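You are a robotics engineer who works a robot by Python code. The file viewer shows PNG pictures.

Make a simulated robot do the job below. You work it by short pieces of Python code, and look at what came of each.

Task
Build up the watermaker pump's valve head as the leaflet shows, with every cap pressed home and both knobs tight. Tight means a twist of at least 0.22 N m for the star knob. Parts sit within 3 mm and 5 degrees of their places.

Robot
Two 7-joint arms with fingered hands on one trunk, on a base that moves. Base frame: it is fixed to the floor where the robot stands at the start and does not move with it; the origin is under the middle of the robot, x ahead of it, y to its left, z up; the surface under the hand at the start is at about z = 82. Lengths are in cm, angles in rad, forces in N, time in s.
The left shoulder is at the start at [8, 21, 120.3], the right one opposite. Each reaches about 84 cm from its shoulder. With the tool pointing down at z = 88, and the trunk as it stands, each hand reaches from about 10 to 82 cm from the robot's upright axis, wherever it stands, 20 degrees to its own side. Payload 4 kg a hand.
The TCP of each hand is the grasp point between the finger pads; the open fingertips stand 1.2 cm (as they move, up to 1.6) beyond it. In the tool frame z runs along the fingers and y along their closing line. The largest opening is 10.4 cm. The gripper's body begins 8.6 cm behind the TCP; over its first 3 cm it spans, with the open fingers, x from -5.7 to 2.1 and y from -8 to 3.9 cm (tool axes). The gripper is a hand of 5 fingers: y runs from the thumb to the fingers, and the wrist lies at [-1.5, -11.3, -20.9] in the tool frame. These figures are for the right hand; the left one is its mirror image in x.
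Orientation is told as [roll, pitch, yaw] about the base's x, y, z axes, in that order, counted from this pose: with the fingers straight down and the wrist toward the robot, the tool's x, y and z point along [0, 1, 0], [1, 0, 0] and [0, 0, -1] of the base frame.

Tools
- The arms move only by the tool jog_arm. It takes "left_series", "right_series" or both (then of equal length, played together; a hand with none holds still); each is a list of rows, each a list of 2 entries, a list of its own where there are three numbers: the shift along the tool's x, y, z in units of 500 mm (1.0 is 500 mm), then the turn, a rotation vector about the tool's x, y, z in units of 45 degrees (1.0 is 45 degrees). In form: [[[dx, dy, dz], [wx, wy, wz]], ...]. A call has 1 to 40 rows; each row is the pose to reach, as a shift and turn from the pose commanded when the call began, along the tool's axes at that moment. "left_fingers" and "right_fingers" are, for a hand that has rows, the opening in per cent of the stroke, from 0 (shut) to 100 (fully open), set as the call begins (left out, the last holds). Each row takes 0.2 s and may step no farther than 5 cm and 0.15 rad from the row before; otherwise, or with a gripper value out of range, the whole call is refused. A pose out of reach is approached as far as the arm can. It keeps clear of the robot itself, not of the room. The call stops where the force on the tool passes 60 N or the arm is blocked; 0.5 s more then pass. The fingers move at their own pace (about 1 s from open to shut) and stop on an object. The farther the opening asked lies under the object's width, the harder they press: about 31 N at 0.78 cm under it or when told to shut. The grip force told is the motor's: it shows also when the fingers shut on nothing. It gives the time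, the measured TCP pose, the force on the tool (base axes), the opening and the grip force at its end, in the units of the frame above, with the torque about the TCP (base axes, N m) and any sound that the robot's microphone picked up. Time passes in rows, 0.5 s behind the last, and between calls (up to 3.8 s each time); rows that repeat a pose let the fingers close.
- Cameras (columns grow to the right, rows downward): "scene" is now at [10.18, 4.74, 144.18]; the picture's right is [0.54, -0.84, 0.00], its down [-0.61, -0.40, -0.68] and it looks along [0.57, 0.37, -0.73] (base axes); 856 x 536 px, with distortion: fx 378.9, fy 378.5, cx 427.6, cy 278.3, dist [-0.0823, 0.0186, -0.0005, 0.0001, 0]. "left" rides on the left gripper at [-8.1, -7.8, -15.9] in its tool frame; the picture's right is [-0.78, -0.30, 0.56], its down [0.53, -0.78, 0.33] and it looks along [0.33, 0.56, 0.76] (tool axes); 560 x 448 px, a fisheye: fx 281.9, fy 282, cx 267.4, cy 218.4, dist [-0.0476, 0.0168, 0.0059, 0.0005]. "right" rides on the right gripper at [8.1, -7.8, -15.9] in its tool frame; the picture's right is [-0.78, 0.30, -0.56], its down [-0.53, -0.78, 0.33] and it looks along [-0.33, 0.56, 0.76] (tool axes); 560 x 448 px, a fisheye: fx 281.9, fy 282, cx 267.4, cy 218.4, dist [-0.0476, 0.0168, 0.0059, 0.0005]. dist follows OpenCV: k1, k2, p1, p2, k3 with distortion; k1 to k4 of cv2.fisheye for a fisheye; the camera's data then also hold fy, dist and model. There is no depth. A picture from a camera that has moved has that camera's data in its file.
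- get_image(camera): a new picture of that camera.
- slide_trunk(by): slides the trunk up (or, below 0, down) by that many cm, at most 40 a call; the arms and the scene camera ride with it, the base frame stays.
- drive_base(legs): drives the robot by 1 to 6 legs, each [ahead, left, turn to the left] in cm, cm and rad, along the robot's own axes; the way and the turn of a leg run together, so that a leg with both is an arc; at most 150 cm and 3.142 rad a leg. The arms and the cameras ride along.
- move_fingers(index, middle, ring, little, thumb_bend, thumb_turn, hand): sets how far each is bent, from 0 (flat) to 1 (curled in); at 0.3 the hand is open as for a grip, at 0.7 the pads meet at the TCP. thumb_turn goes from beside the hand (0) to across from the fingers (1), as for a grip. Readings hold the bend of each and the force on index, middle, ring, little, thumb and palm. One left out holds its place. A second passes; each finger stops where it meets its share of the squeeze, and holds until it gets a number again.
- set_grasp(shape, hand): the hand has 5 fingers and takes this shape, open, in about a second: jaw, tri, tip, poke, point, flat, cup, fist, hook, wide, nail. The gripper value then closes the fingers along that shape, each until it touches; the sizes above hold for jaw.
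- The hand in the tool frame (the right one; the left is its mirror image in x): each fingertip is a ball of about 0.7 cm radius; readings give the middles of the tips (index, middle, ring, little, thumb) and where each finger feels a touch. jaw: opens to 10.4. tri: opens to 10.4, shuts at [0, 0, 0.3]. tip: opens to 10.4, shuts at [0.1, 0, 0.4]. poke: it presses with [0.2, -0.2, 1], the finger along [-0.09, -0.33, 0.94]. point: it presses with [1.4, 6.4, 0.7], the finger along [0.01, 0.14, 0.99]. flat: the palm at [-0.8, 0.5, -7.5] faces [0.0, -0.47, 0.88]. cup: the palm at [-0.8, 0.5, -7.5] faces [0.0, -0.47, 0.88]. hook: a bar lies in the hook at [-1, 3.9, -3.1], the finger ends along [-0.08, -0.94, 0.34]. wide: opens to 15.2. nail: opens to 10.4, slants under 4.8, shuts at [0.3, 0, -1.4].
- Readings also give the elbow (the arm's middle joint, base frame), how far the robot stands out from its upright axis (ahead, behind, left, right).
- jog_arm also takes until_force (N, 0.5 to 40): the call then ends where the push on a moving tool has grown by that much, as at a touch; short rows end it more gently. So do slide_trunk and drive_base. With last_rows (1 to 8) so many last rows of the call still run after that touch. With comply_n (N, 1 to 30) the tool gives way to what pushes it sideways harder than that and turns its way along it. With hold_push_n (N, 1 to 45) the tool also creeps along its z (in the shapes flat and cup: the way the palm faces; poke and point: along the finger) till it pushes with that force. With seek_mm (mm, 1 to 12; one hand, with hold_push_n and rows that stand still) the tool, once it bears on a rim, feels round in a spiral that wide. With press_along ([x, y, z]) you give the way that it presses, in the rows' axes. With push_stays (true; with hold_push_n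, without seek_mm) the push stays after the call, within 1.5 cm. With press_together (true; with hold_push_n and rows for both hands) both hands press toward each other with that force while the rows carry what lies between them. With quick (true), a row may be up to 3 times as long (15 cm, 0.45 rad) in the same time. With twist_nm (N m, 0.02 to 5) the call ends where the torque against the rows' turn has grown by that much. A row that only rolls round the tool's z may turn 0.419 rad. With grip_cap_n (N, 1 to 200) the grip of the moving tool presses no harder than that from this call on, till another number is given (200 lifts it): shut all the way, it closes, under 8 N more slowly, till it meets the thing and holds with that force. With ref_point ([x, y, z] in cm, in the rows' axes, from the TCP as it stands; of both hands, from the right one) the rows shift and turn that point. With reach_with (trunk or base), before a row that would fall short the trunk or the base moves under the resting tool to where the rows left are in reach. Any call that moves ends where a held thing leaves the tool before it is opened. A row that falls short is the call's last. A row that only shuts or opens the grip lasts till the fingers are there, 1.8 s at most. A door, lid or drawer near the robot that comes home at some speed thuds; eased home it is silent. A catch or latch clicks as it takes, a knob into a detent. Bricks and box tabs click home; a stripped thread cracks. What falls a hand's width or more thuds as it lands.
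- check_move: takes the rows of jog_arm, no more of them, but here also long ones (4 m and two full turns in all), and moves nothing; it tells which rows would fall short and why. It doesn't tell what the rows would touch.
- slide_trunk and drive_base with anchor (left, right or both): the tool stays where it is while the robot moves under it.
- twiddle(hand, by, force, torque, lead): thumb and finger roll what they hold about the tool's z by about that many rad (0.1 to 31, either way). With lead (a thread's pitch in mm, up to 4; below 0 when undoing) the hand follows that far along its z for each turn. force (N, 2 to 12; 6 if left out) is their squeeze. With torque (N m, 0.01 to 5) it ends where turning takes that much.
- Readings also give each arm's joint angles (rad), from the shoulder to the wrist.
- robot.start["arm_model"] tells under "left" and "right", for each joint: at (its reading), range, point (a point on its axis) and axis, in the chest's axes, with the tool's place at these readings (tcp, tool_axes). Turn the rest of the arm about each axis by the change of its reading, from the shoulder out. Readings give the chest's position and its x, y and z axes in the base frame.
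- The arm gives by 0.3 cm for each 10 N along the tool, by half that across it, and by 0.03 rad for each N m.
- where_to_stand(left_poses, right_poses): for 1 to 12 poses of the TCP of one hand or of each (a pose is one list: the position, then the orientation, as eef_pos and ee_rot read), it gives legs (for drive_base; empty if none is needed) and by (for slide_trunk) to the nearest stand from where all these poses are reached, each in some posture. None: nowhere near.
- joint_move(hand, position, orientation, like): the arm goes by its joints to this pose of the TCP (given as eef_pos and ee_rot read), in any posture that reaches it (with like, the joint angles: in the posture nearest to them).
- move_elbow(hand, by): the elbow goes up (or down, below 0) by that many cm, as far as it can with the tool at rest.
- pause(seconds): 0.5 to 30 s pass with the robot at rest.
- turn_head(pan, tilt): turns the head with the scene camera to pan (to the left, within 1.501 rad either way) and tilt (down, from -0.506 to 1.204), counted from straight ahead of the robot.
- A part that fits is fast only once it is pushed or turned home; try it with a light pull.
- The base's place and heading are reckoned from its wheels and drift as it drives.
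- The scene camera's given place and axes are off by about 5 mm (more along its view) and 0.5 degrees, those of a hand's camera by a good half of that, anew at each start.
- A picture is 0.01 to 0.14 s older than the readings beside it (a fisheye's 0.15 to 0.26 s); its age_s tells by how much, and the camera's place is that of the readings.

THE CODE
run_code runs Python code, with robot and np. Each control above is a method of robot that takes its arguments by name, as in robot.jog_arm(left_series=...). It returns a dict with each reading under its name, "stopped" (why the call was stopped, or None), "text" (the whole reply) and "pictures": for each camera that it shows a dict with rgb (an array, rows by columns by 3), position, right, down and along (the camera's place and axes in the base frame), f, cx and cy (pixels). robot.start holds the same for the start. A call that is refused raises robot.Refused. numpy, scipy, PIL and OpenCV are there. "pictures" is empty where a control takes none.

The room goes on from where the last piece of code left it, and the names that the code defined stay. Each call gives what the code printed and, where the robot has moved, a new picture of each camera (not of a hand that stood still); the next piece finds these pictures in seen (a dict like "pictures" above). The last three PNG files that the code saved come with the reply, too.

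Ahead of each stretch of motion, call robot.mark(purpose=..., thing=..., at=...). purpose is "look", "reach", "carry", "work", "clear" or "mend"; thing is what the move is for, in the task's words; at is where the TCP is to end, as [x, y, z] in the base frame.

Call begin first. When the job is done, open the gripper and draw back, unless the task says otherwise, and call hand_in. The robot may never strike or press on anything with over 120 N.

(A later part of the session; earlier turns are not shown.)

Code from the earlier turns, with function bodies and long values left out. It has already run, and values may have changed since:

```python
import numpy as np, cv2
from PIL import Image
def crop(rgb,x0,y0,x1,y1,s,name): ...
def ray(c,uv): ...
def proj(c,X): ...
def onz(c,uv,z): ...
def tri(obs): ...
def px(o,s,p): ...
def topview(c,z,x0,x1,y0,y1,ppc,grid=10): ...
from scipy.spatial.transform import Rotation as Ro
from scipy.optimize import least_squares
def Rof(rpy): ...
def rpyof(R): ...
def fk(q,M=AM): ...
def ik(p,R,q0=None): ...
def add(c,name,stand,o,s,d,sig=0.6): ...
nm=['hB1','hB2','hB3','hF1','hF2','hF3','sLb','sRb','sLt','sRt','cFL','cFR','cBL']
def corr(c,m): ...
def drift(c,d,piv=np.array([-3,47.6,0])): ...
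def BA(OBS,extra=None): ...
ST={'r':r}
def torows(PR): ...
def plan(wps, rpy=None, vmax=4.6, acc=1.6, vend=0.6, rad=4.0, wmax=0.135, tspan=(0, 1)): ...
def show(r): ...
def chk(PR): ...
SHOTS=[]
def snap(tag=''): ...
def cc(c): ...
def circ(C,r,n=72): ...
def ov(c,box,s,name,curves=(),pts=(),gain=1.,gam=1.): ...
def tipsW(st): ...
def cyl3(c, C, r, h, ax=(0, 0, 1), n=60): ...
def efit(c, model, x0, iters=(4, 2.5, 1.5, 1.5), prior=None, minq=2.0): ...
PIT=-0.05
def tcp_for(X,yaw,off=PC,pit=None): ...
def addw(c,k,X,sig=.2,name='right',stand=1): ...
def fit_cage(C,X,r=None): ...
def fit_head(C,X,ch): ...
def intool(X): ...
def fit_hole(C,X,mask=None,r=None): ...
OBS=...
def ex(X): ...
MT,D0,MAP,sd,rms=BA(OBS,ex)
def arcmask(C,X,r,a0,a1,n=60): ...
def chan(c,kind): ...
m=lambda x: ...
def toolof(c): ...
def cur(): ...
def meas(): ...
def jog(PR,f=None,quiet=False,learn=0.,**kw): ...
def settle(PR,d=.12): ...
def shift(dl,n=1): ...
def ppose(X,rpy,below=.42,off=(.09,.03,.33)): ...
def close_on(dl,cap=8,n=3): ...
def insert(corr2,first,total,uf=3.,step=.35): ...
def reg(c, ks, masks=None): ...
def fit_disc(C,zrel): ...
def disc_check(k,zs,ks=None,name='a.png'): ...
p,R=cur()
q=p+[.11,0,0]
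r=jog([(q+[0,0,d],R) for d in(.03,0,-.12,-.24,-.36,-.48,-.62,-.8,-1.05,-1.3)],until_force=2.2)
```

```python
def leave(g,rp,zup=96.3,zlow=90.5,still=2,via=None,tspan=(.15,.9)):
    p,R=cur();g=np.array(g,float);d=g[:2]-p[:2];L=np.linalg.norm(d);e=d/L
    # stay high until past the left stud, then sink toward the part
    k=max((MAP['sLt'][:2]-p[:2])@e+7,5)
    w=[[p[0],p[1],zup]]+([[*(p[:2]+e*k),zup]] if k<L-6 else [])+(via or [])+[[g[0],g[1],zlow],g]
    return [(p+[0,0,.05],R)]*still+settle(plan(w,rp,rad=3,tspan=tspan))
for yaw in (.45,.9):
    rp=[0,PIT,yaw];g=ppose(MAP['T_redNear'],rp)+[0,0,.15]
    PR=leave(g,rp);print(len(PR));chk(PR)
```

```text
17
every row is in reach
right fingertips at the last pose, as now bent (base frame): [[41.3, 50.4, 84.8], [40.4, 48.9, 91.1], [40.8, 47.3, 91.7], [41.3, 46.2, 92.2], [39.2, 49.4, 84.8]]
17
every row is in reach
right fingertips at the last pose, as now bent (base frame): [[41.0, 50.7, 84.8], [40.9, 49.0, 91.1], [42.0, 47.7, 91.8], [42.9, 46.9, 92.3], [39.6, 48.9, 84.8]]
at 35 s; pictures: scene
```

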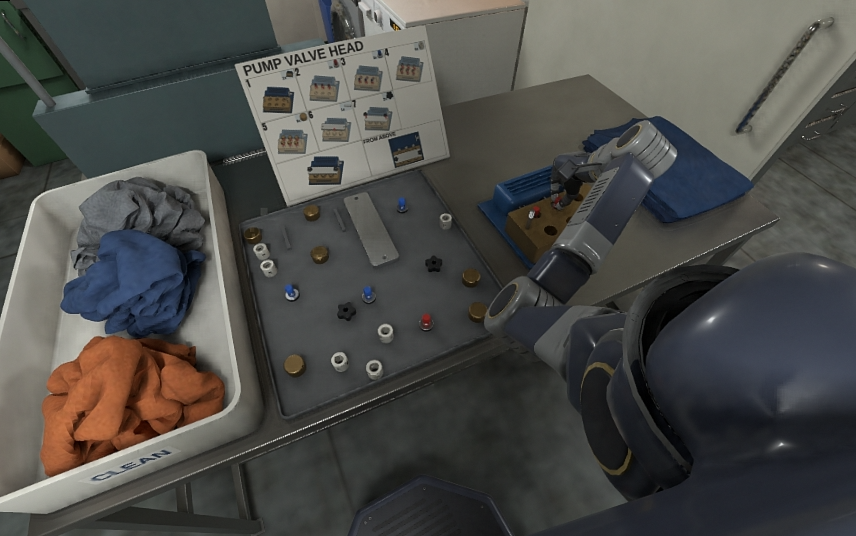

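```python
rp=[0,PIT,.45];g=ppose(MAP['T_redNear'],rp)+[0,0,.15]
robot.mark(purpose='reach',thing='red poppet',at=list(g))
PR=leave(g,rp);PR=PR+[PR[-1]]
jog(PR,f=30,learn=.15)
def at_pop(k,ch):
    c=snap('at '+k);C=cc(c);pt,Rt=toolof(c)
    X,a,e=fit_head(C,MAP[k],ch);t=Rt.T@(X-pt);print(X,a,e,MAP[k],'tool',t,pt)
    ov(C,(200,215,310,325),6,'a.png',curves=[circ(X,.66)],gam=.7);return t,Rt
t,Rt=at_pop('T_redNear','red')
```

```text
err [ 0.019  0.063 -0.169] [ 0.002 -0.006 -0.002]
t 39.7 stop None p [40.42, 49.95, 85.12] rot [-0.001, -0.056, 0.448] F [-0.4, 0.7, 0.5] T [-0.01, -0.01, 0.01] w 3.1 g 0.0
  tips [-0.03, 2.29, 0.44] [-0.01, -2.41, 0.29] ff [0.0, 0.0, 0.0, 0.1, 0.1, 0.0] q [-0.442, -0.236, 0.339, 2.208, -0.056, -1.297, 0.202] elb [8.73, 26.51, 91.48] chest [-2.78, 47.85, 120.2]
  > right joints allow a turn about the tool's z of: [1.222, -1.396]
[40.439 50.059 85.231] [0.674] [0.1, 36] [40.404 49.988 85.231] tool [ 0.058  0.13  -0.151] [40.354 49.954 85.073]
at 40 s; pictures: scene, right, a.png
```

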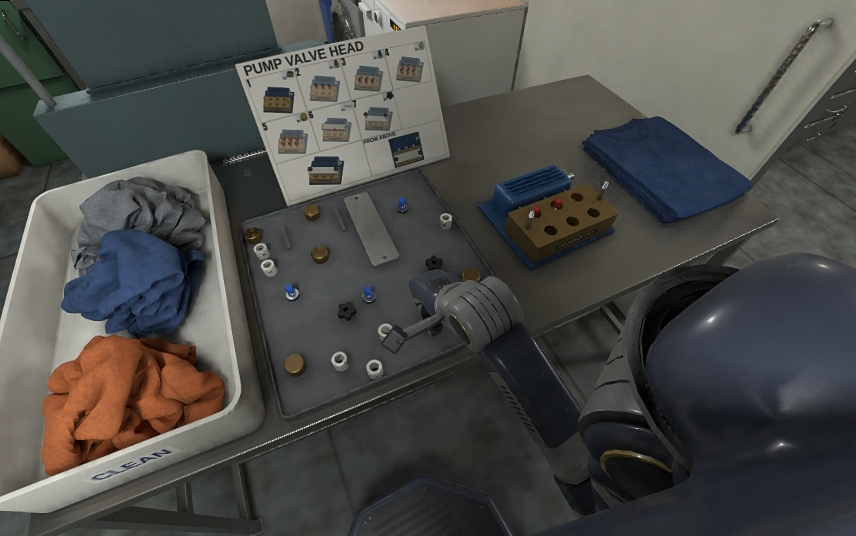

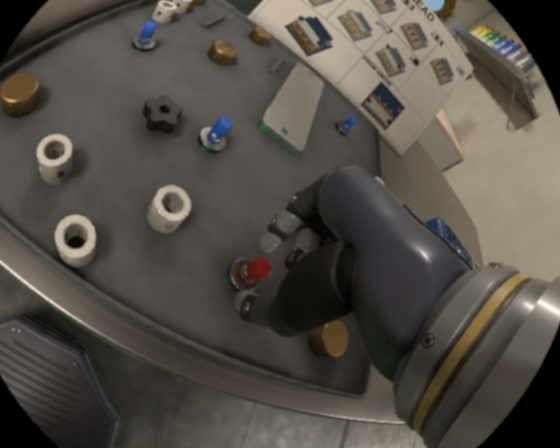

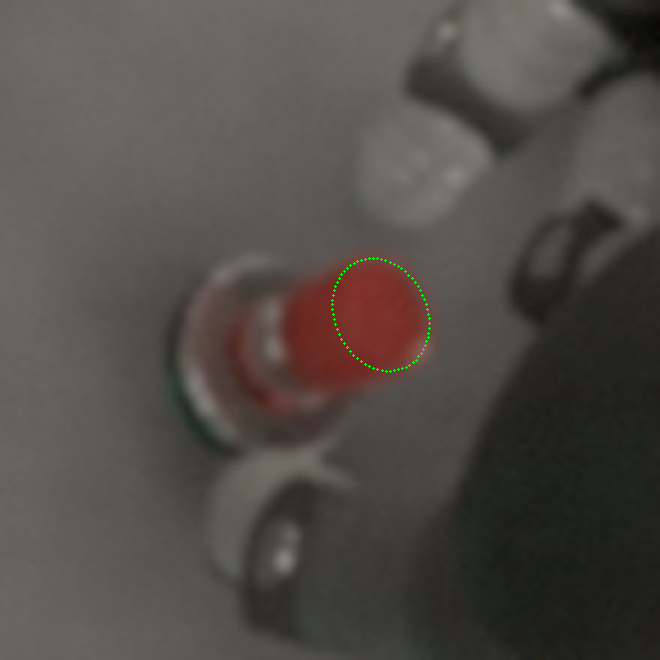

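```python
r=close_on(Rt@np.array([0,.1,0]),cap=6)
cg=snap('grip red3')
HM=np.zeros((448,560),np.uint8)
cv2.fillPoly(HM,[np.array([(335,162),(372,176),(472,262),(560,262),(560,448),(420,448),(395,385),(370,360),(352,318),(285,340),(235,322),(226,285),(232,258),(255,232),(290,190)])],1)
yy,xx=np.mgrid[:448,:560];HM[np.hypot(xx-270,yy-220)>295]=1;HM[:3]=1;HM[-3:]=1;HM[:,:3]=1
def free(C,X,r,h=0.):
    if (np.array(X)-C['position'])@C['along']<3: return False
    uv=np.round(proj(C,np.vstack([circ(X,r+.15,16),circ(np.array(X)-[0,0,h],r,16)]))).astype(int)
    if uv.min()<0 or uv[:,0].max()>559 or uv[:,1].max()>447: return False
    return not HM[uv[:,1],uv[:,0]].any()
GONE={'T_redFarL':2,'T_redFar':9}
for i,s_ in enumerate(SHOTS):print(i,s_['tag'],end='; ')
def auto_obs(s_,skip=()):
    C=cc(s_);n=0
    for k,X in MAP.items():
        if k in skip or np.linalg.norm(X-C['position'])>42: continue
        if k.startswith('cage') and free(C,X,1.3,1.): Y,a,e=fit_cage(C,X);ok=abs(a[0]-1.265)<.05 and abs(a[1]-.79)<.05 and e[0]<.2;sg=.15
        elif k.startswith('T_') and free(C,X,.75,1.): Y,a,e=fit_head(C,X,'red' if 'red' in k else 'blue');ok=abs(a[0]-.67)<.07 and e[0]<.2;sg=.35
        elif k in nm[:6] and free(C,X,1.35): Y,a,e=fit_hole(C,X);ok=abs(a[0]-1.333)<.03 and e[0]<.2;sg=.12
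        else: continue
        if ok and np.linalg.norm(Y-X)<.5: addw(s_,k,Y,sg);n+=1
    return n
```

```text
err [-0.011 -0.002 -0.06 ] [ 0.003 -0.003 -0.003]
t 40.8 stop None p [40.49, 49.96, 85.15] rot [0.001, -0.055, 0.447] F [0.3, -0.5, 0.9] T [0.0, 0.02, -0.01] w 0.85 g 3.5
  tips [0.09, 1.18, 0.41] [0.03, -1.42, 0.3] ff [1.5, 0.0, 0.0, 0.0, 1.3, 0.0] q [-0.44, -0.23, 0.34, 2.206, -0.056, -1.299, 0.201] elb [8.95, 26.69, 91.66] chest [-2.79, 47.86, 120.2]
  > left_mean force: [-0.3, 0.0, 0.16]
  > right_mean force: [0.08, 0.05, -0.04]
  > right_touch: [[0.11, 0.68, 0.44], -, -, -, [-0.03, -0.73, 0.42]]
  > right joints allow a turn about the tool's z of: [1.222, -1.396]
0 hover red1; 1 at red1; 2 grip red1; 3 hover hB1; 4 rim hB1; 5 rim hB1 rest; 6 in hB1; 7 rel hB1; 8 at red2; 9 grip red2; 10 hover hB2; 11 in hB2; 12 in hB2 b; 13 chk hB2; 14 chk hB2; 15 chk hB2; 16 at T_redNear; 17 grip red3;
at 41 s; pictures: scene, right
```

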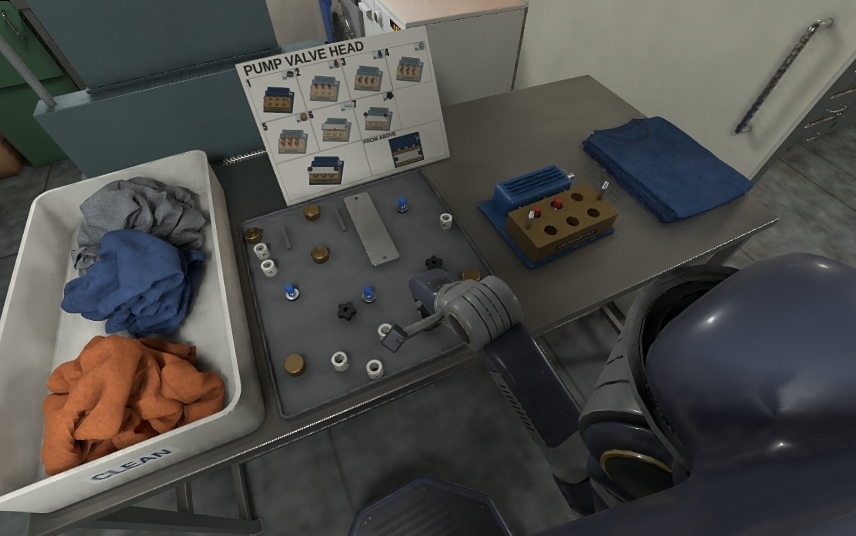

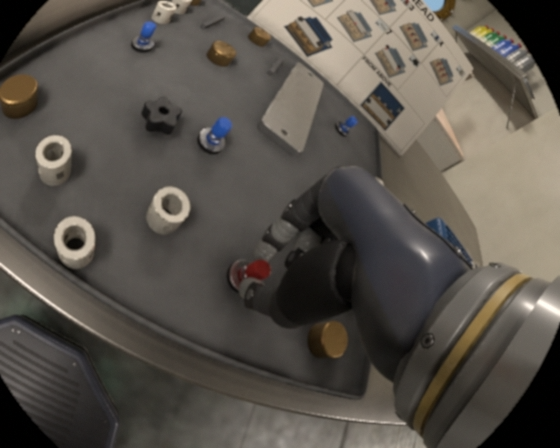

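```python
import warnings,time;warnings.filterwarnings('ignore')
from scipy.sparse import lil_matrix
def BA(OBS,extra=None,X0d=None):
    F=sorted({o[3] for o in OBS});idx={k:i for i,k in enumerate(F)}
    X0=[]
    for k in F:
        o=[(a[0],a[4]) for a in OBS if a[3]==k]
        X0.append(MAP[k] if k in MAP else tri(o)[0] if len(o)>1 else onz(o[0][0],o[0][1],85))
    G={}
    for o in OBS:G.setdefault(id(o[0]),[]).append(o)
    G=[(g[0][0],g[0][1],g[0][2],np.array([idx[o[3]] for o in g]),np.array([o[4] for o in g]),np.array([o[5] for o in g])) for g in G.values()]
    names=['scene','right','left'];n=len(G)
    def f(x):
        M=x[:18].reshape(3,6);D=x[18:21];Pp=x[21:21+6*n].reshape(-1,6);X=x[21+6*n:].reshape(-1,3);res=[]
        for j,(c,nn,s,ii,uv,sg) in enumerate(G):
            key=(j,tuple(M[names.index(nn)]+Pp[j]),tuple(D) if s==0 else 0)
            if key not in cache:
                cc_=corr(c,M[names.index(nn)]+Pp[j]);cache[key]=drift(cc_,D) if s==0 else cc_
            res.append(((proj(cache[key],X[ii])-uv)/sg[:,None]).ravel())
        res+=[(M[0]/[.4,.4,.6,.007,.007,.007]),(M[1:]/[.25,.25,.3,.004,.004,.004]).ravel(),D/[1.5,1.5,.02],(Pp/[.07,.07,.07,.0015,.0015,.0015]).ravel()]
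        if extra: res.append(extra({k:X[i] for k,i in idx.items()}))
        return np.concatenate(res)
    cache={}
    s=least_squares(f,np.r_[np.concatenate([MT[k] for k in names]),D0,np.zeros(6*n),np.ravel(X0)],loss='soft_l1',x_scale='jac',max_nfev=25)
    x=s.x;C=np.linalg.inv(s.jac.T@s.jac)
    global PSHOT;PSHOT={id(g[0]):x[21+6*j:27+6*j] for j,g in enumerate(G)}
    return dict(zip(names,x[:18].reshape(3,6))),x[18:21],dict(zip(F,x[21+6*n:].reshape(-1,3))),np.sqrt(np.diag(C))[:18].reshape(3,6),np.sqrt(np.mean(s.fun**2))
occ={2:('T_redFarL',),5:('hB1','T_redFarL'),7:('hB1','T_redFarL'),8:('hB1','T_redFarL'),9:('hB1','T_redFarL','T_redFar')}
for i in (2,5,7,8,9,10,14,16,17):
    print(i,auto_obs(SHOTS[i],occ.get(i,('hB1','hB2','T_redFarL','T_redFar'))),end='; ')
X,a,e=fit_head(cc(SHOTS[8]),MAP['T_redFar'],'red');addw(SHOTS[8],'T_redFar',X,.35)
X,a,e=fit_head(cc(SHOTS[16]),MAP['T_redNear'],'red');addw(SHOTS[16],'T_redNear',X,.35)
EXTRA={'T_redFarL':(np.array([60.635,75.28]),.1)}
t0=time.time();MT,D0,MAP,sd,rms=BA(OBS,ex);print(time.time()-t0,MT,D0,rms,sd[1])
for k,v in MAP.items():print(k,v,end='; ')
def cfit(s_): return corr(s_,MT['right']+PSHOT[id(s_)]) if id(s_) in PSHOT else cc(s_)
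print()
for i in (1,2,5,8,9,14,16,17):
    C=cfit(SHOTS[i]);print(i,SHOTS[i]['tag'],PSHOT[id(SHOTS[i])]*[1,1,1,1000,1000,1000],C['position'],toolof(corr(SHOTS[i],PSHOT[id(SHOTS[i])]))[0],SHOTS[i]['st']['right_eef_pos'])
```

```text
2 3; 5 3; 7 3; 8 1; 9 1; 10 2; 14 4; 16 3; 17 2; 11.640125513076782 {'scene': array([ 0.192, -0.342,  0.575, -0.005, -0.   , -0.004]), 'right': array([ 0.097,  0.075,  0.084, -0.   ,  0.001,  0.001]), 'left': array([ 0.186,  0.   , -0.193, -0.   ,  0.001,  0.001])} [-0.009  0.157  0.011] 0.42766731342091563 [0.153 0.119 0.179 0.002 0.002 0.001]
T_blueFar [69.742 56.043 85.345]; T_blueL [46.213 75.599 85.342]; T_blueMid [46.091 60.888 85.341]; T_redFar [60.352 51.814 85.337]; T_redFarL [60.566 75.298 85.339]; T_redNear [40.449 50.017 85.342]; blueFar [69.772 55.97  85.163]; blueL [46.136 75.593 85.184]; blueMid [46.031 60.837 85.184]; cBL [63.31  33.886 88.056]; cFL [54.345 29.017 88.041]; cFR [64.374 10.433 88.043]; cage1 [56.132 84.142 84.558]; cage2 [51.851 81.443 84.56 ]; cageA [32.641 64.241 84.56 ]; cageMid [38.137 57.022 84.56 ]; cageN [31.422 58.311 84.559]; cageR [65.215 46.354 84.561]; capFL [60.632 87.353 83.937]; capFar [67.585 75.989 83.932]; capL [31.887 71.786 83.93 ]; capMid [55.711 71.955 83.929]; capR1 [50.547 41.551 83.936]; capR2 [42.962 40.717 83.939]; hB1 [63.498 28.35  88.052]; hB2 [66.118 23.397 88.052]; hB3 [68.737 18.446 88.053]; hF1 [58.887 25.912 88.053]; hF2 [61.506 20.959 88.053]; hF3 [64.126 16.006 88.053]; knobL [42.412 64.568 84.046]; knobR [53.551 48.809 84.107]; pc1 [55.551 55.947 83.014]; pc2 [52.995 60.744 83.342]; phole [55.069 58.69  83.489]; phole2 [72.099 66.614 83.49 ]; redFar [60.34  51.762 85.174]; redFarL [60.377 75.399 85.169]; redNear [40.538 50.039 85.177]; sLb [59.432 30.455 88.035]; sLt [59.431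 30.451 92.621]; sRb [68.189 13.887 88.069]; sRt [68.183 13.884 92.619]; trayc [41.974 32.828 82.68 ]; trayc2 [23.099 72.604 82.503]; 
1 at red1 [-0.017 -0.054 -0.002  0.311  0.116  0.293] [ 49.159  77.333 100.628] [60.611 75.148 85.207] [60.58, 75.22, 85.22]
2 grip red1 [ 0.028  0.031  0.037 -0.196  0.23  -0.176] [ 49.123  77.298 100.473] [60.612 75.111 85.08 ] [60.62, 75.17, 85.05]
5 rim hB1 rest [-0.024  0.028  0.035 -0.113 -0.071 -0.561] [ 53.125  33.318 106.567] [63.495 28.12  91.101] [63.48, 28.06, 91.05]
8 at red2 [ 0.063 -0.007  0.023 -0.068  0.337 -0.145] [ 49.86   56.809 100.718] [60.328 51.772 85.265] [60.45, 51.79, 85.27]
9 grip red2 [-0.022 -0.008 -0.     0.094 -0.24  -0.056] [ 49.774  56.84  100.617] [60.212 51.777 85.152] [60.28, 51.77, 85.08]
14 chk hB2 [-0.021  0.025  0.017  0.3   -0.411 -0.4  ] [ 55.597  28.542 106.263] [66.089 23.465 90.839] [66.21, 23.44, 90.78]
16 at T_redNear [ 0.061  0.001  0.033 -0.093  0.373  0.484] [ 29.256  53.341 100.496] [40.414 49.912 85.086] [40.42, 49.95, 85.12]
17 grip red3 [-0.066  0.059  0.008 -0.302 -0.269 -0.556] [ 29.319  53.36  100.57 ] [40.506 49.943 85.178] [40.49, 49.96, 85.15]
at 41 s; pictures: none, as the robot has not moved
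```

```python
ZB=MAP['hF2'][2];ZT=MAP['T_blueL'][2]
def bring(g,rp,zup=96.8,lift=5.5,tspan=(.1,.85),still=1):
    p,R=cur();g=np.array(g,float);d=g[:2]-p[:2];L=np.linalg.norm(d);e=d/L
    k=(MAP['sLt'][:2]-p[:2])@e-8
    w=[p+[0,0,lift]]+([[*(p[:2]+e*k),zup]] if 3<k<L-4 else [])+[[g[0],g[1],zup],g]
    PR=settle(plan(w,rp,rad=3,tspan=tspan));return PR+[PR[-1]]*still
def vis_holes(c,ks):
    C=cc(c);return [k for k in ks if free(C,MAP[k],1.3)]
def pop_hover(k,zrel,ks):
    c=snap('hover '+k);ks=vis_holes(c,ks);C,x,e=reg(c,ks);print(ks,x,e,'tcp',toolof(c)[0]+x)
    Dk,e=fit_disc(C,zrel);co=(MAP[k]-Dk)[:2];print('disc',Dk,e,'corr',co,'gap',Dk[2]-ZB-.42)
    H,a,e=fit_hole(C,MAP[k],arcmask(C,MAP[k],1.33,130,260),1.333);print('own',H-MAP[k],e)
    ov(C,(205,240,285,310),9,'a.png',curves=[circ(Dk,1.27),circ(MAP[k],1.335)],gam=.55);return co,Dk[2]-ZB-.42,(toolof(c)[0]+x)[2]
zrel=cfit(cg)['position'][2]-(ZT-2.48);print(zrel)
rp=[0,PIT,.45];h=MAP['hB3'];g=np.array([h[0],h[1],0])-Rof(rp)@[.08,0.05,2.4];g[2]=91.3
robot.mark(purpose='carry',thing='red poppet',at=[g[0],g[1],89.6])
PR=bring(g,rp);t=chk(PR)
if 'every row is in reach' in t:
    jog(PR,learn=.15)
    co,gap,zt=pop_hover('hB3',zrel,nm[3:6])
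```

```text
17.70828401123174
every row is in reach
right fingertips at the last pose, as now bent (base frame): [[69.8, 18.9, 90.9], [68.5, 17.2, 96.0], [68.9, 15.6, 96.9], [69.3, 14.5, 97.5], [67.5, 17.7, 91.0]]
err [ 0.041 -0.11   0.03 ] [-0.002 -0.002 -0.001]
t 44.3 stop None p [68.66, 18.19, 91.33] rot [-0.003, -0.051, 0.449] F [0.3, -0.2, -0.6] T [-0.01, -0.03, 0.02] w 1.03 g 6.0
  tips [0.17, 1.09, 0.37] [0.03, -1.28, 0.25] ff [5.8, 0.0, 0.1, 0.1, 5.8, 0.0] q [0.667, 0.941, 0.639, 1.077, 0.108, -1.557, -1.087] elb [37.6, 31.09, 101.22] chest [-2.6, 47.9, 120.28]
  > right_touch: [[0.16, 0.65, 0.37], -, -, -, [-0.03, -0.73, 0.23]]
  > right joints allow a turn about the tool's z of: [2.618, -0.873]
['hF1', 'hF2', 'hF3'] [ 0.169 -0.042  0.208] [0.1, 180] tcp [68.755 18.251 91.485]
disc [68.76  18.382 89.196] [0.1, 23] corr [-0.023  0.063] gap 0.7228709189468834
own [-0.026 -0.027  0.   ] [0.08, 20]
at 44 s; pictures: scene, right, a.png
```

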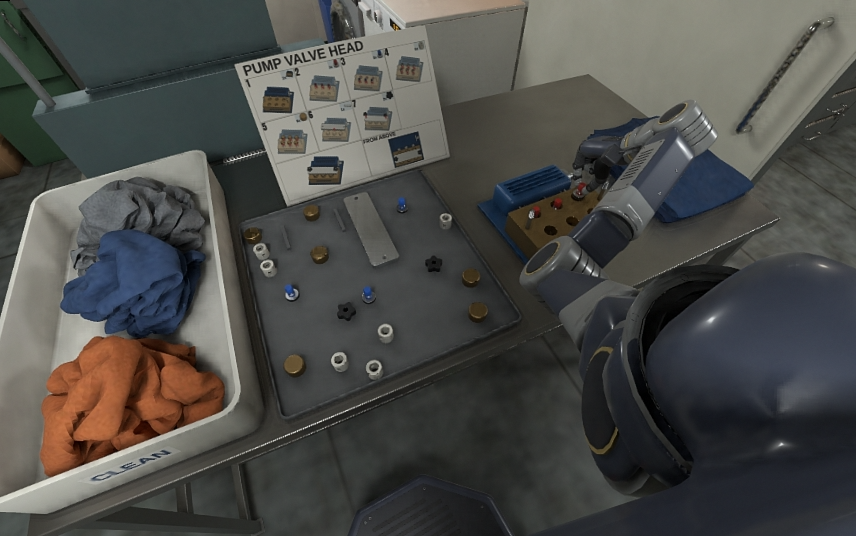

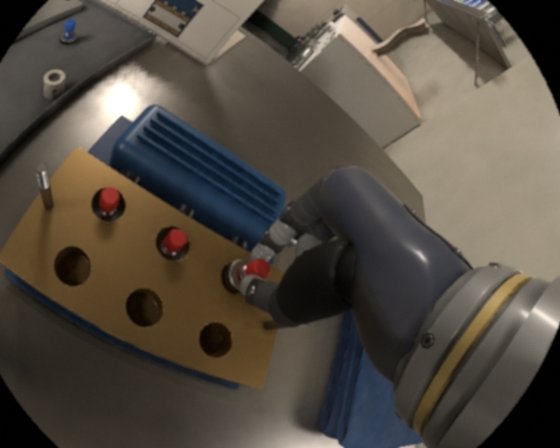

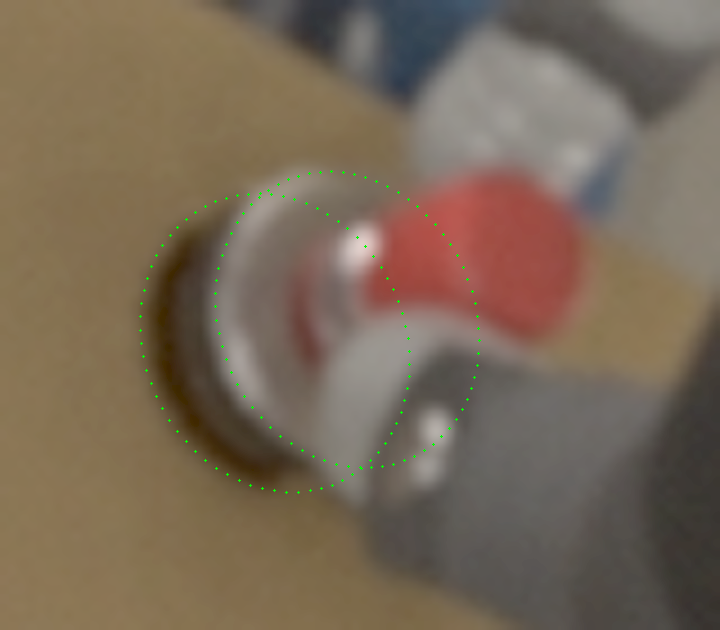

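```python
def reg(c,ks,masks=None,full=True):
    C=cc(c)
    # measure the bores in the picture, then fit the camera pose with priors on its reading noise
    uv=[];X=[]
    for k in ks:
        H,a,e=fit_hole(C,MAP[k],None if not masks or k not in masks else masks[k]);uv.append(proj(C,H));X.append(MAP[k])
    uv=np.array(uv);X=np.array(X)
    def cam(x):
        D=dict(C);D['position']=C['position']+x[:3];Rr_=Ro.from_rotvec(x[3:]).as_matrix()
        for k in('right','down','along'):D[k]=Rr_@C[k]
        return D
    pm=np.array(c['st']['right_eef_pos'])-toolof(c)[0]
    f=lambda x:np.r_[((proj(cam(x),X)-uv)/.1).ravel(),(x[:3]-pm/2)/.06,x[3:]/.0015]
    s=least_squares(f,np.zeros(6));return cam(s.x),s.x[:3],np.r_[s.x[3:]*1000,np.sqrt(np.mean(s.fun[:2*len(ks)]**2))*.1].round(2)
r=robot.pause(seconds=0.5);ST['r']=r;print(r['right_eef_pos'],r['right_touch'])
co,gap,zt=pop_hover('hB3',zrel,nm[3:6])
for i in (3,5,7,10,11,12,14,18,19):
    s_=SHOTS[i];C,x,e=reg(s_,nm[3:6]);print(i,s_['tag'],x,e,toolof(s_)[0]+x,s_['st']['right_eef_pos'])
```

```text
[68.64, 18.18, 91.34] [[0.2, 0.66, 0.36], None, None, None, [0.01, -0.78, 0.29]]
['hF1', 'hF2', 'hF3'] [ 0.118 -0.062  0.059] [ 0.46 -0.8   0.45  0.07] tcp [68.694 18.232 91.347]
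disc [68.723 18.378 89.057] [0.18, 24] corr [0.014 0.068] gap 0.5836785324752203
own [-0.035 -0.019  0.   ] [0.18, 20]
3 hover hB1 [0.009 0.033 0.   ] [ 0.3   0.02 -1.12  0.03] [63.463 27.962 92.461] [63.49, 27.92, 92.46]
5 rim hB1 rest [-0.012 -0.019 -0.046] [ 0.02 -0.07  0.61  0.01] [63.488 28.113 91.104] [63.48, 28.06, 91.05]
7 rel hB1 [-0.033  0.001  0.05 ] [0.11 0.11 0.72 0.03] [63.464 28.225 89.518] [63.49, 28.13, 89.59]
10 hover hB2 [-0.019 -0.049  0.031] [ 0.09 -0.89 -0.02  0.02] [65.964 23.22  91.572] [65.76, 23.22, 91.61]
11 in hB2 [-0.005  0.003 -0.035] [0.16 0.32 0.62 0.03] [66.115 23.48  90.761] [66.14, 23.49, 90.8]
12 in hB2 b [ 0.004  0.027 -0.025] [ 0.69 -0.35  0.21  0.03] [66.179 23.41  90.6  ] [66.07, 23.4, 90.62]
14 chk hB2 [ 0.003 -0.013 -0.057] [0.15 0.68 0.55 0.04] [66.105 23.451 90.818] [66.21, 23.44, 90.78]
18 hover hB3 [ 0.143 -0.049  0.192] [ 0.39 -1.43 -0.46  0.07] [68.73  18.245 91.468] [68.66, 18.19, 91.33]
19 hover hB3 [ 0.118 -0.062  0.059] [ 0.46 -0.8   0.45  0.07] [68.694 18.232 91.347] [68.64, 18.18, 91.34]
at 45 s; pictures: scene, a.png
```

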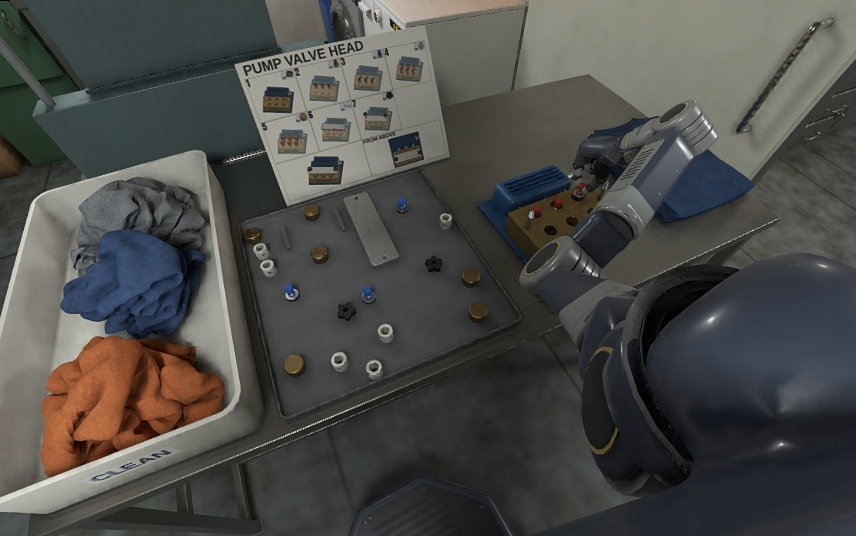

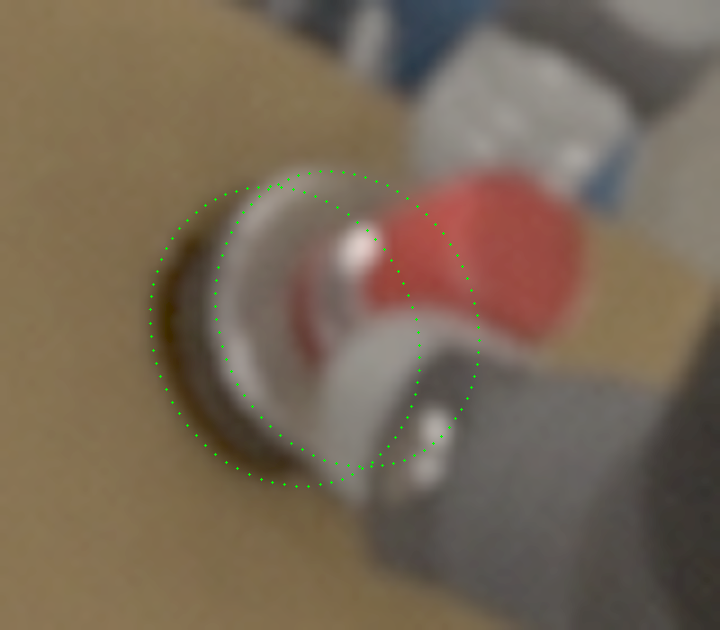

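```python
def insert(co,gap,total,uf=3.):
    p,R=cur();q=p+[co[0],co[1],0]
    ds=[max(gap-.3,0)*.7,max(gap-.15,0),gap,gap+.14,gap+.3,gap+.55]
    while ds[-1]<total-1e-6: ds.append(min(ds[-1]+.45,total))
    return jog([(q+[0,0,-min(d,total)],R) for d in ds],until_force=uf)
r=insert([0,.06],gap,zt-89.62)
```

```text
err [0.11  0.065 0.022] [-0.004 -0.003 -0.001]
t 46.9 stop None p [68.75, 18.37, 89.61] rot [-0.005, -0.051, 0.449] F [-0.3, 0.7, -0.8] T [0.0, -0.02, 0.02] w 0.98 g 5.8
  tips [0.17, 1.09, 0.37] [0.06, -1.28, 0.26] ff [5.3, 0.0, 0.0, 0.0, 5.3, 0.1] q [0.667, 0.915, 0.644, 1.058, 0.12, -1.52, -1.103] elb [37.27, 30.96, 100.57] chest [-2.6, 47.9, 120.28]
  > right_touch: [[0.12, 0.69, 0.33], -, -, -, [0.09, -0.74, 0.33]]
  > right joints allow a turn about the tool's z of: [2.618, -0.873]
at 47 s; pictures: scene, right
```

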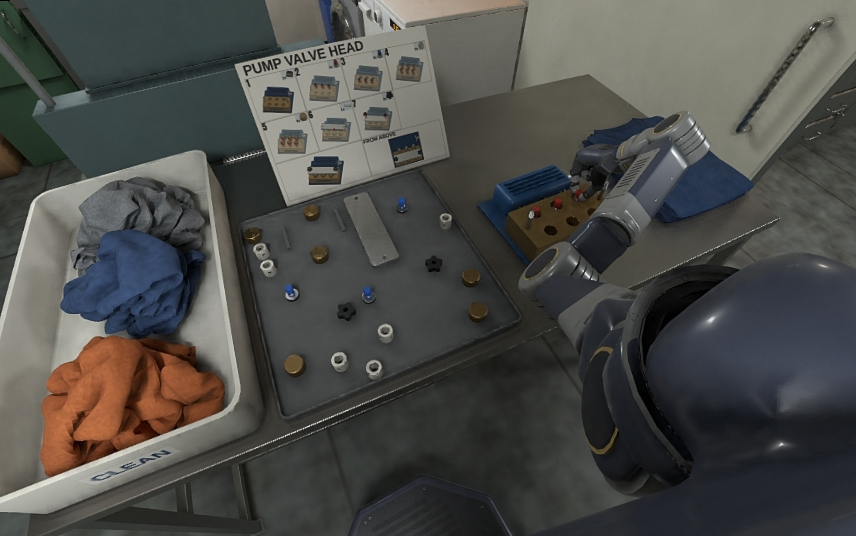

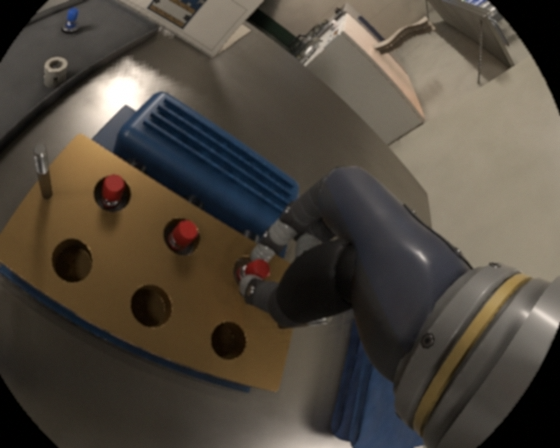

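```python
ROLL=-.3
rp=[ROLL,PIT,.45];g=ppose(MAP['T_blueFar'],rp)+[0,0,.12]
robot.mark(purpose='reach',thing='blue poppet',at=list(g))
PR=leave(g,rp);PR=PR+[PR[-1]];t=chk(PR)
if 'every row is in reach' in t:
    jog(PR,f=30,learn=.15)
    t,Rt=at_pop('T_blueFar','blue')
```

```text
every row is in reach
right fingertips at the last pose, as now bent (base frame): [[70.7, 56.6, 85.0], [68.9, 56.7, 91.3], [69.3, 55.3, 92.3], [69.5, 54.4, 93.2], [68.6, 55.5, 85.0]]
err [0.105 0.047 0.086] [-0.001 -0.002  0.003]
t 51.9 stop None p [69.8, 56.08, 85.47] rot [-0.302, -0.051, 0.453] F [0.2, 0.0, 0.0] T [-0.01, 0.0, 0.01] w 3.06 g 0.1
  tips [0.03, 2.27, 0.39] [0.05, -2.44, 0.32] ff [0.0, 0.0, 0.0, 0.1, 0.0, 0.1] q [-0.134, 0.742, 0.328, 1.08, -0.424, -1.059, -0.162] elb [29.12, 45.38, 97.11] chest [-2.66, 47.97, 120.43]
  > right joints allow a turn about the tool's z of: [1.396, -1.396]
[69.833 55.937 85.345] [0.616] [0.23, 35] [69.742 56.043 85.345] tool [-0.209 -0.036  0.195] [69.746 56.182 85.47 ]
at 52 s; pictures: scene, right, a.png
```

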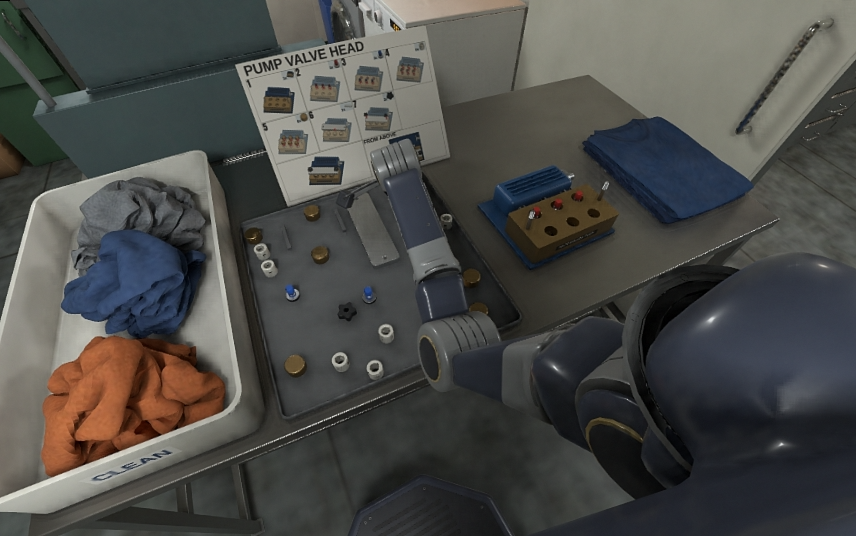

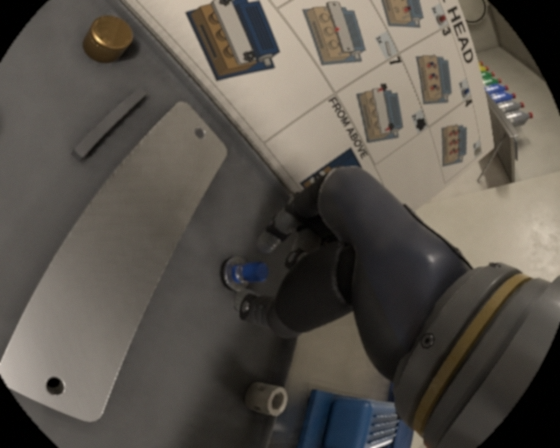

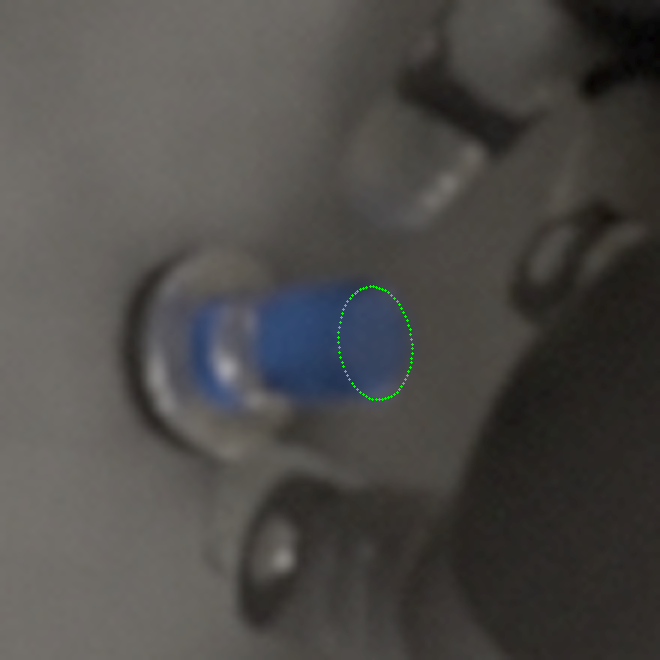

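```python
def tcp_est(c): return (toolof(c)[0]+np.array(c['st']['right_eef_pos']))/2
X=np.array([69.78,56.0,ZT]);want=ppose(X,rp,below=.45);now=tcp_est(SHOTS[-1]);print(want,now,want-now)
z0=now[2]+(want-now)[2]
r=close_on(want-now,cap=6)
cg=snap('grip blue1')
def zrel_of(cg,zexp,top):
    # camera height over a point at height top, from three estimates of the TCP height
    pt=toolof(cg)[0];zs=[pt[2],cg['st']['right_eef_pos'][2],zexp];z=np.mean(zs);print('tcp z',np.round(zs,2))
    return cc(cg)['position'][2]+(z-pt[2])-top,z
zrel,zg=zrel_of(cg,z0,ZT-2.48);print(zrel)
C=cc(cg);Dk,e=fit_disc(C,zrel);print(Dk,e)
ov(C,(205,240,285,310),9,'a.png',curves=[circ(Dk,1.27)],gam=.55)
h=MAP['hF3'];g=np.r_[h[:2]-(Dk-toolof(cg)[0])[:2],zg+5.62+.5];print(g)
PR=bring(g,rp,still=2);t=chk(PR)
```

```text
[69.733 55.99  85.232] [69.773 56.131 85.47 ] [-0.04  -0.141 -0.238]
err [-0.037  0.105  0.061] [-0.    -0.003  0.002]
t 53.1 stop None p [69.67, 56.02, 85.25] rot [-0.302, -0.053, 0.453] F [-0.6, 0.1, 0.8] T [0.0, 0.0, 0.0] w 0.82 g 5.6
  tips [0.1, 1.06, 0.41] [0.01, -1.53, 0.34] ff [3.3, 0.0, 0.0, 0.0, 2.9, 0.0] q [-0.133, 0.735, 0.33, 1.084, -0.421, -1.056, -0.164] elb [28.97, 44.99, 96.76] chest [-2.67, 47.96, 120.43]
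  > left_mean force: [0.26, -0.11, 0.16]
  > right_mean force: [0.17, -0.17, 0.3]
  > right_touch: [[0.01, 0.46, 0.37], -, -, -, [0.11, -0.89, 0.31]]
  > right joints allow a turn about the tool's z of: [1.396, -1.396]
tcp z [85.26 85.25 85.23]
14.717306185424007
[70.177 55.509 82.873] [0.15, 11]
[63.59  16.417 91.367]
every row is in reach
right fingertips at the last pose, as now bent (base frame): [[64.5, 16.9, 91.0], [62.7, 16.7, 96.1], [63.0, 15.3, 97.3], [63.3, 14.5, 98.3], [62.3, 15.7, 91.0]]
at 53 s; pictures: scene, right, a.png
```

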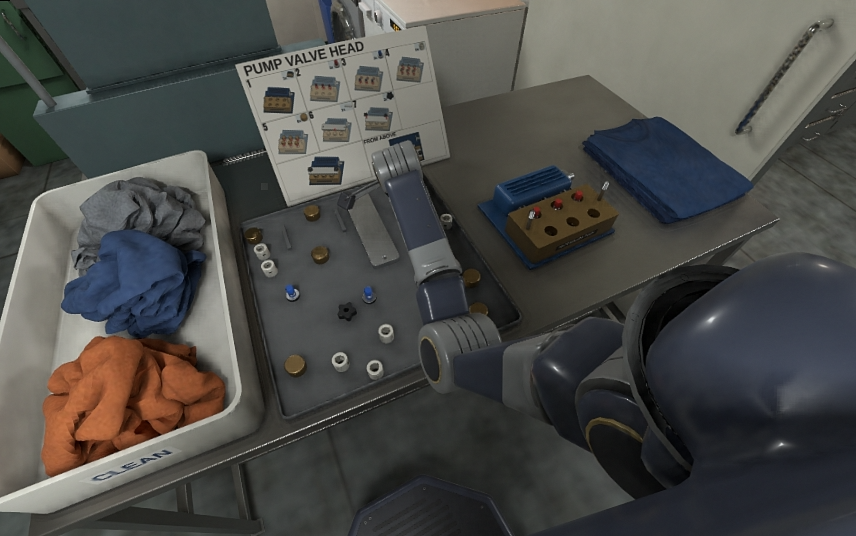

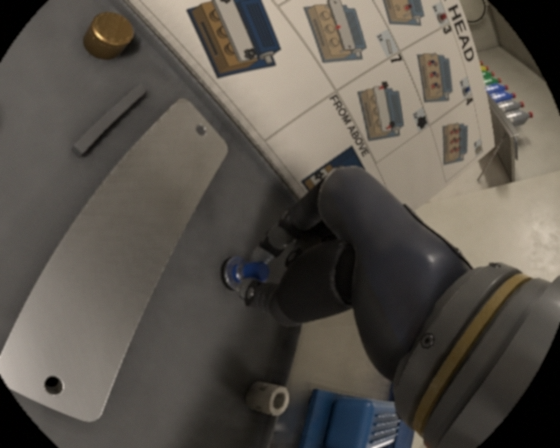

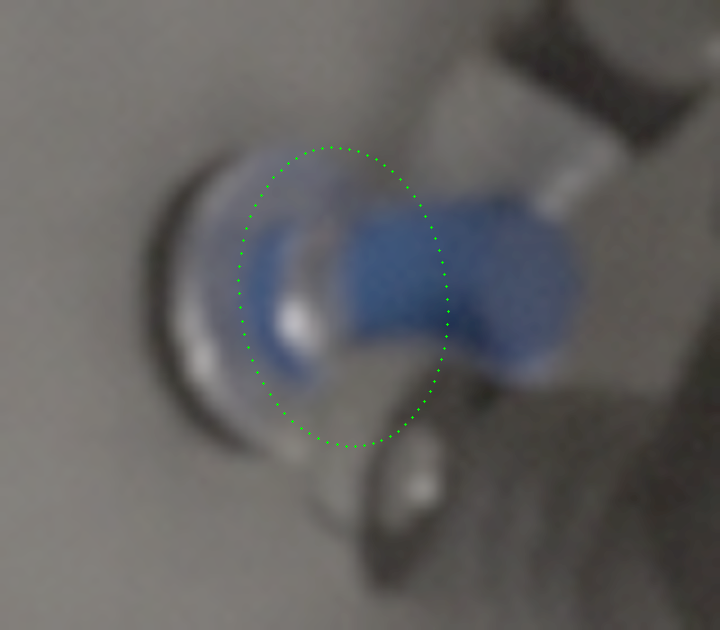

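```python
def touch_mid(st):
    t=st.get('right_touch');return (np.array(t[0])+np.array(t[4]))/2
def fit_disc(C,zrel,x0=None):
    p,R=toolof(C);p=p-np.stack([C['right'],C['down'],C['along']],1)@MT['right'][:3]
    X=p+R@touch_mid(C['st']) if x0 is None else np.array(x0,float);X[2]=C['position'][2]-zrel
    mk=arcmask(C,X,1.25,130,235)|arcmask(C,X,1.25,80,115)
    m=lambda x:[(circ([x[0],x[1],X[2]],1.27,60),'B',mk)]
    x,*e=efit(C,m,[X[0],X[1]],iters=(3,1.5,1.5));return np.array([x[0],x[1],X[2]]),e
C=cc(cg);Dk,e=fit_disc(C,zrel);print(Dk,e,toolof(cg)[0])
im1=ov(C,(205,240,285,310),9,None,curves=[circ(Dk,1.27)],gam=.55)
off=(Dk-toolof(cg)[0])[:2]
if np.linalg.norm(off)<.4:
    g=np.r_[h[:2]-off,zg+5.62+.5];print(g)
    robot.mark(purpose='carry',thing='blue poppet',at=[g[0],g[1],89.7])
    jog(bring(g,rp,still=2),learn=.15)
    co,gap,zt=pop_hover('hF3',zrel,nm[3:5])
Image.fromarray(im1).save('b.png')
```

```text
[69.611 55.817 82.873] [0.15, 22] [69.641 55.92  85.258]
[64.155 16.109 91.367]
err [ 0.005  0.091 -0.077] [-0.    -0.004  0.003]
t 56.9 stop None p [64.16, 16.2, 91.29] rot [-0.302, -0.053, 0.453] F [0.4, -0.7, -0.8] T [0.01, -0.01, 0.02] w 0.74 g 6.0
  tips [0.1, 1.06, 0.41] [-0.03, -1.38, 0.27] ff [6.5, 0.0, 0.0, 0.0, 6.4, 0.0] q [0.567, 0.702, 0.634, 1.473, 0.11, -1.496, -1.204] elb [32.76, 33.53, 96.03] chest [-2.64, 47.76, 120.32]
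  > left_mean force: [-0.56, -0.19, 0.28]
  > right_mean force: [-0.27, 0.16, -0.1]
  > right_touch: [[-0.08, 0.53, 0.4], -, -, -, [0.13, -0.77, 0.33]]
  > right joints allow a turn about the tool's z of: [3.665, -2.269]
['hF1', 'hF2'] [-0.041  0.036  0.044] [-0.4  -0.24  0.1   0.04] tcp [64.139 16.141 91.388]
disc [64.149 16.056 89.036] [0.08, 22] corr [-0.023 -0.049] gap 0.5628218034411407
own [-0.005 -0.02   0.   ] [0.12, 19]
at 57 s; pictures: scene, right, a.png, b.png
```

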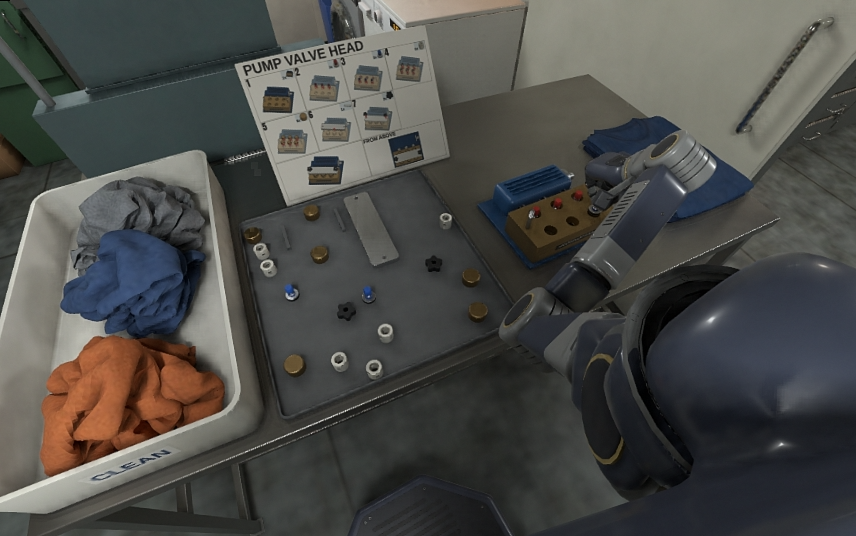

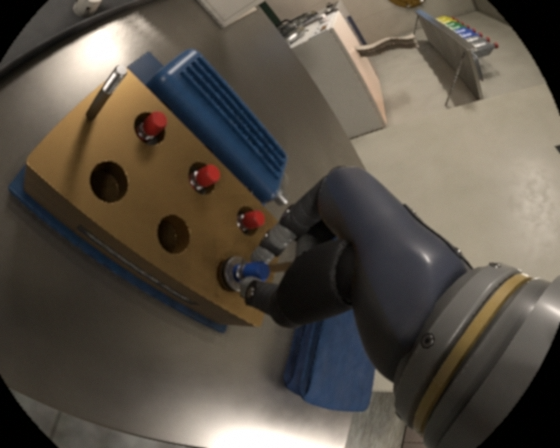

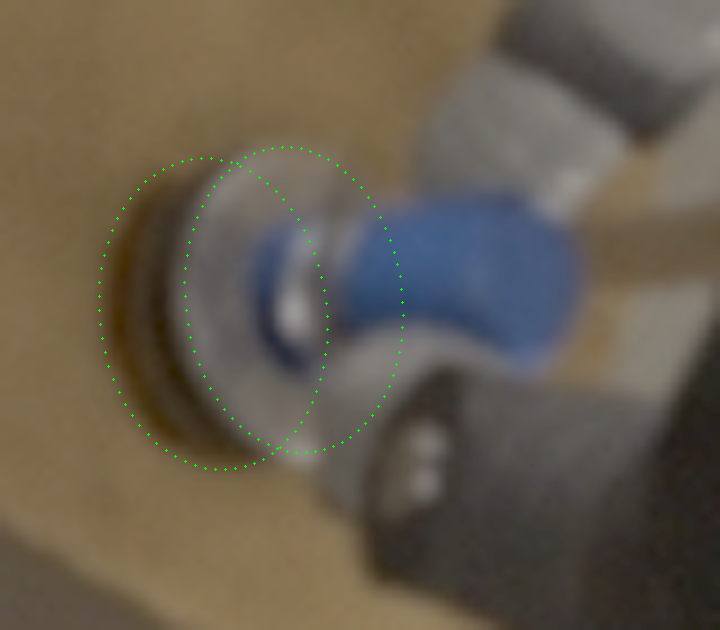

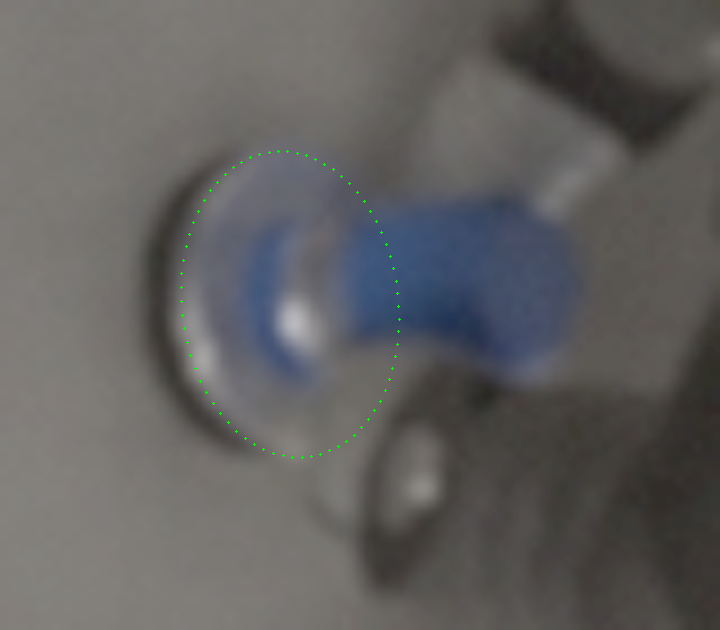

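```python
r=insert([-.02,-.055],gap,zt-89.72)
```

```text
err [ 0.062 -0.009  0.1  ] [-0.    -0.003  0.002]
t 59.0 stop None p [64.2, 16.09, 89.76] rot [-0.302, -0.053, 0.453] F [1.0, 0.0, -0.8] T [-0.02, -0.04, 0.02] w 0.78 g 6.1
  tips [0.1, 1.06, 0.41] [-0.03, -1.38, 0.27] ff [6.7, 0.1, 0.1, 0.0, 6.2, 0.1] q [0.565, 0.67, 0.641, 1.456, 0.129, -1.454, -1.216] elb [31.84, 33.58, 95.56] chest [-2.64, 47.77, 120.32]
  > right_touch: [[0.06, 0.62, 0.41], -, -, -, [0.11, -0.83, 0.39]]
  > right joints allow a turn about the tool's z of: [3.665, -2.269]
at 59 s; pictures: scene, right
```

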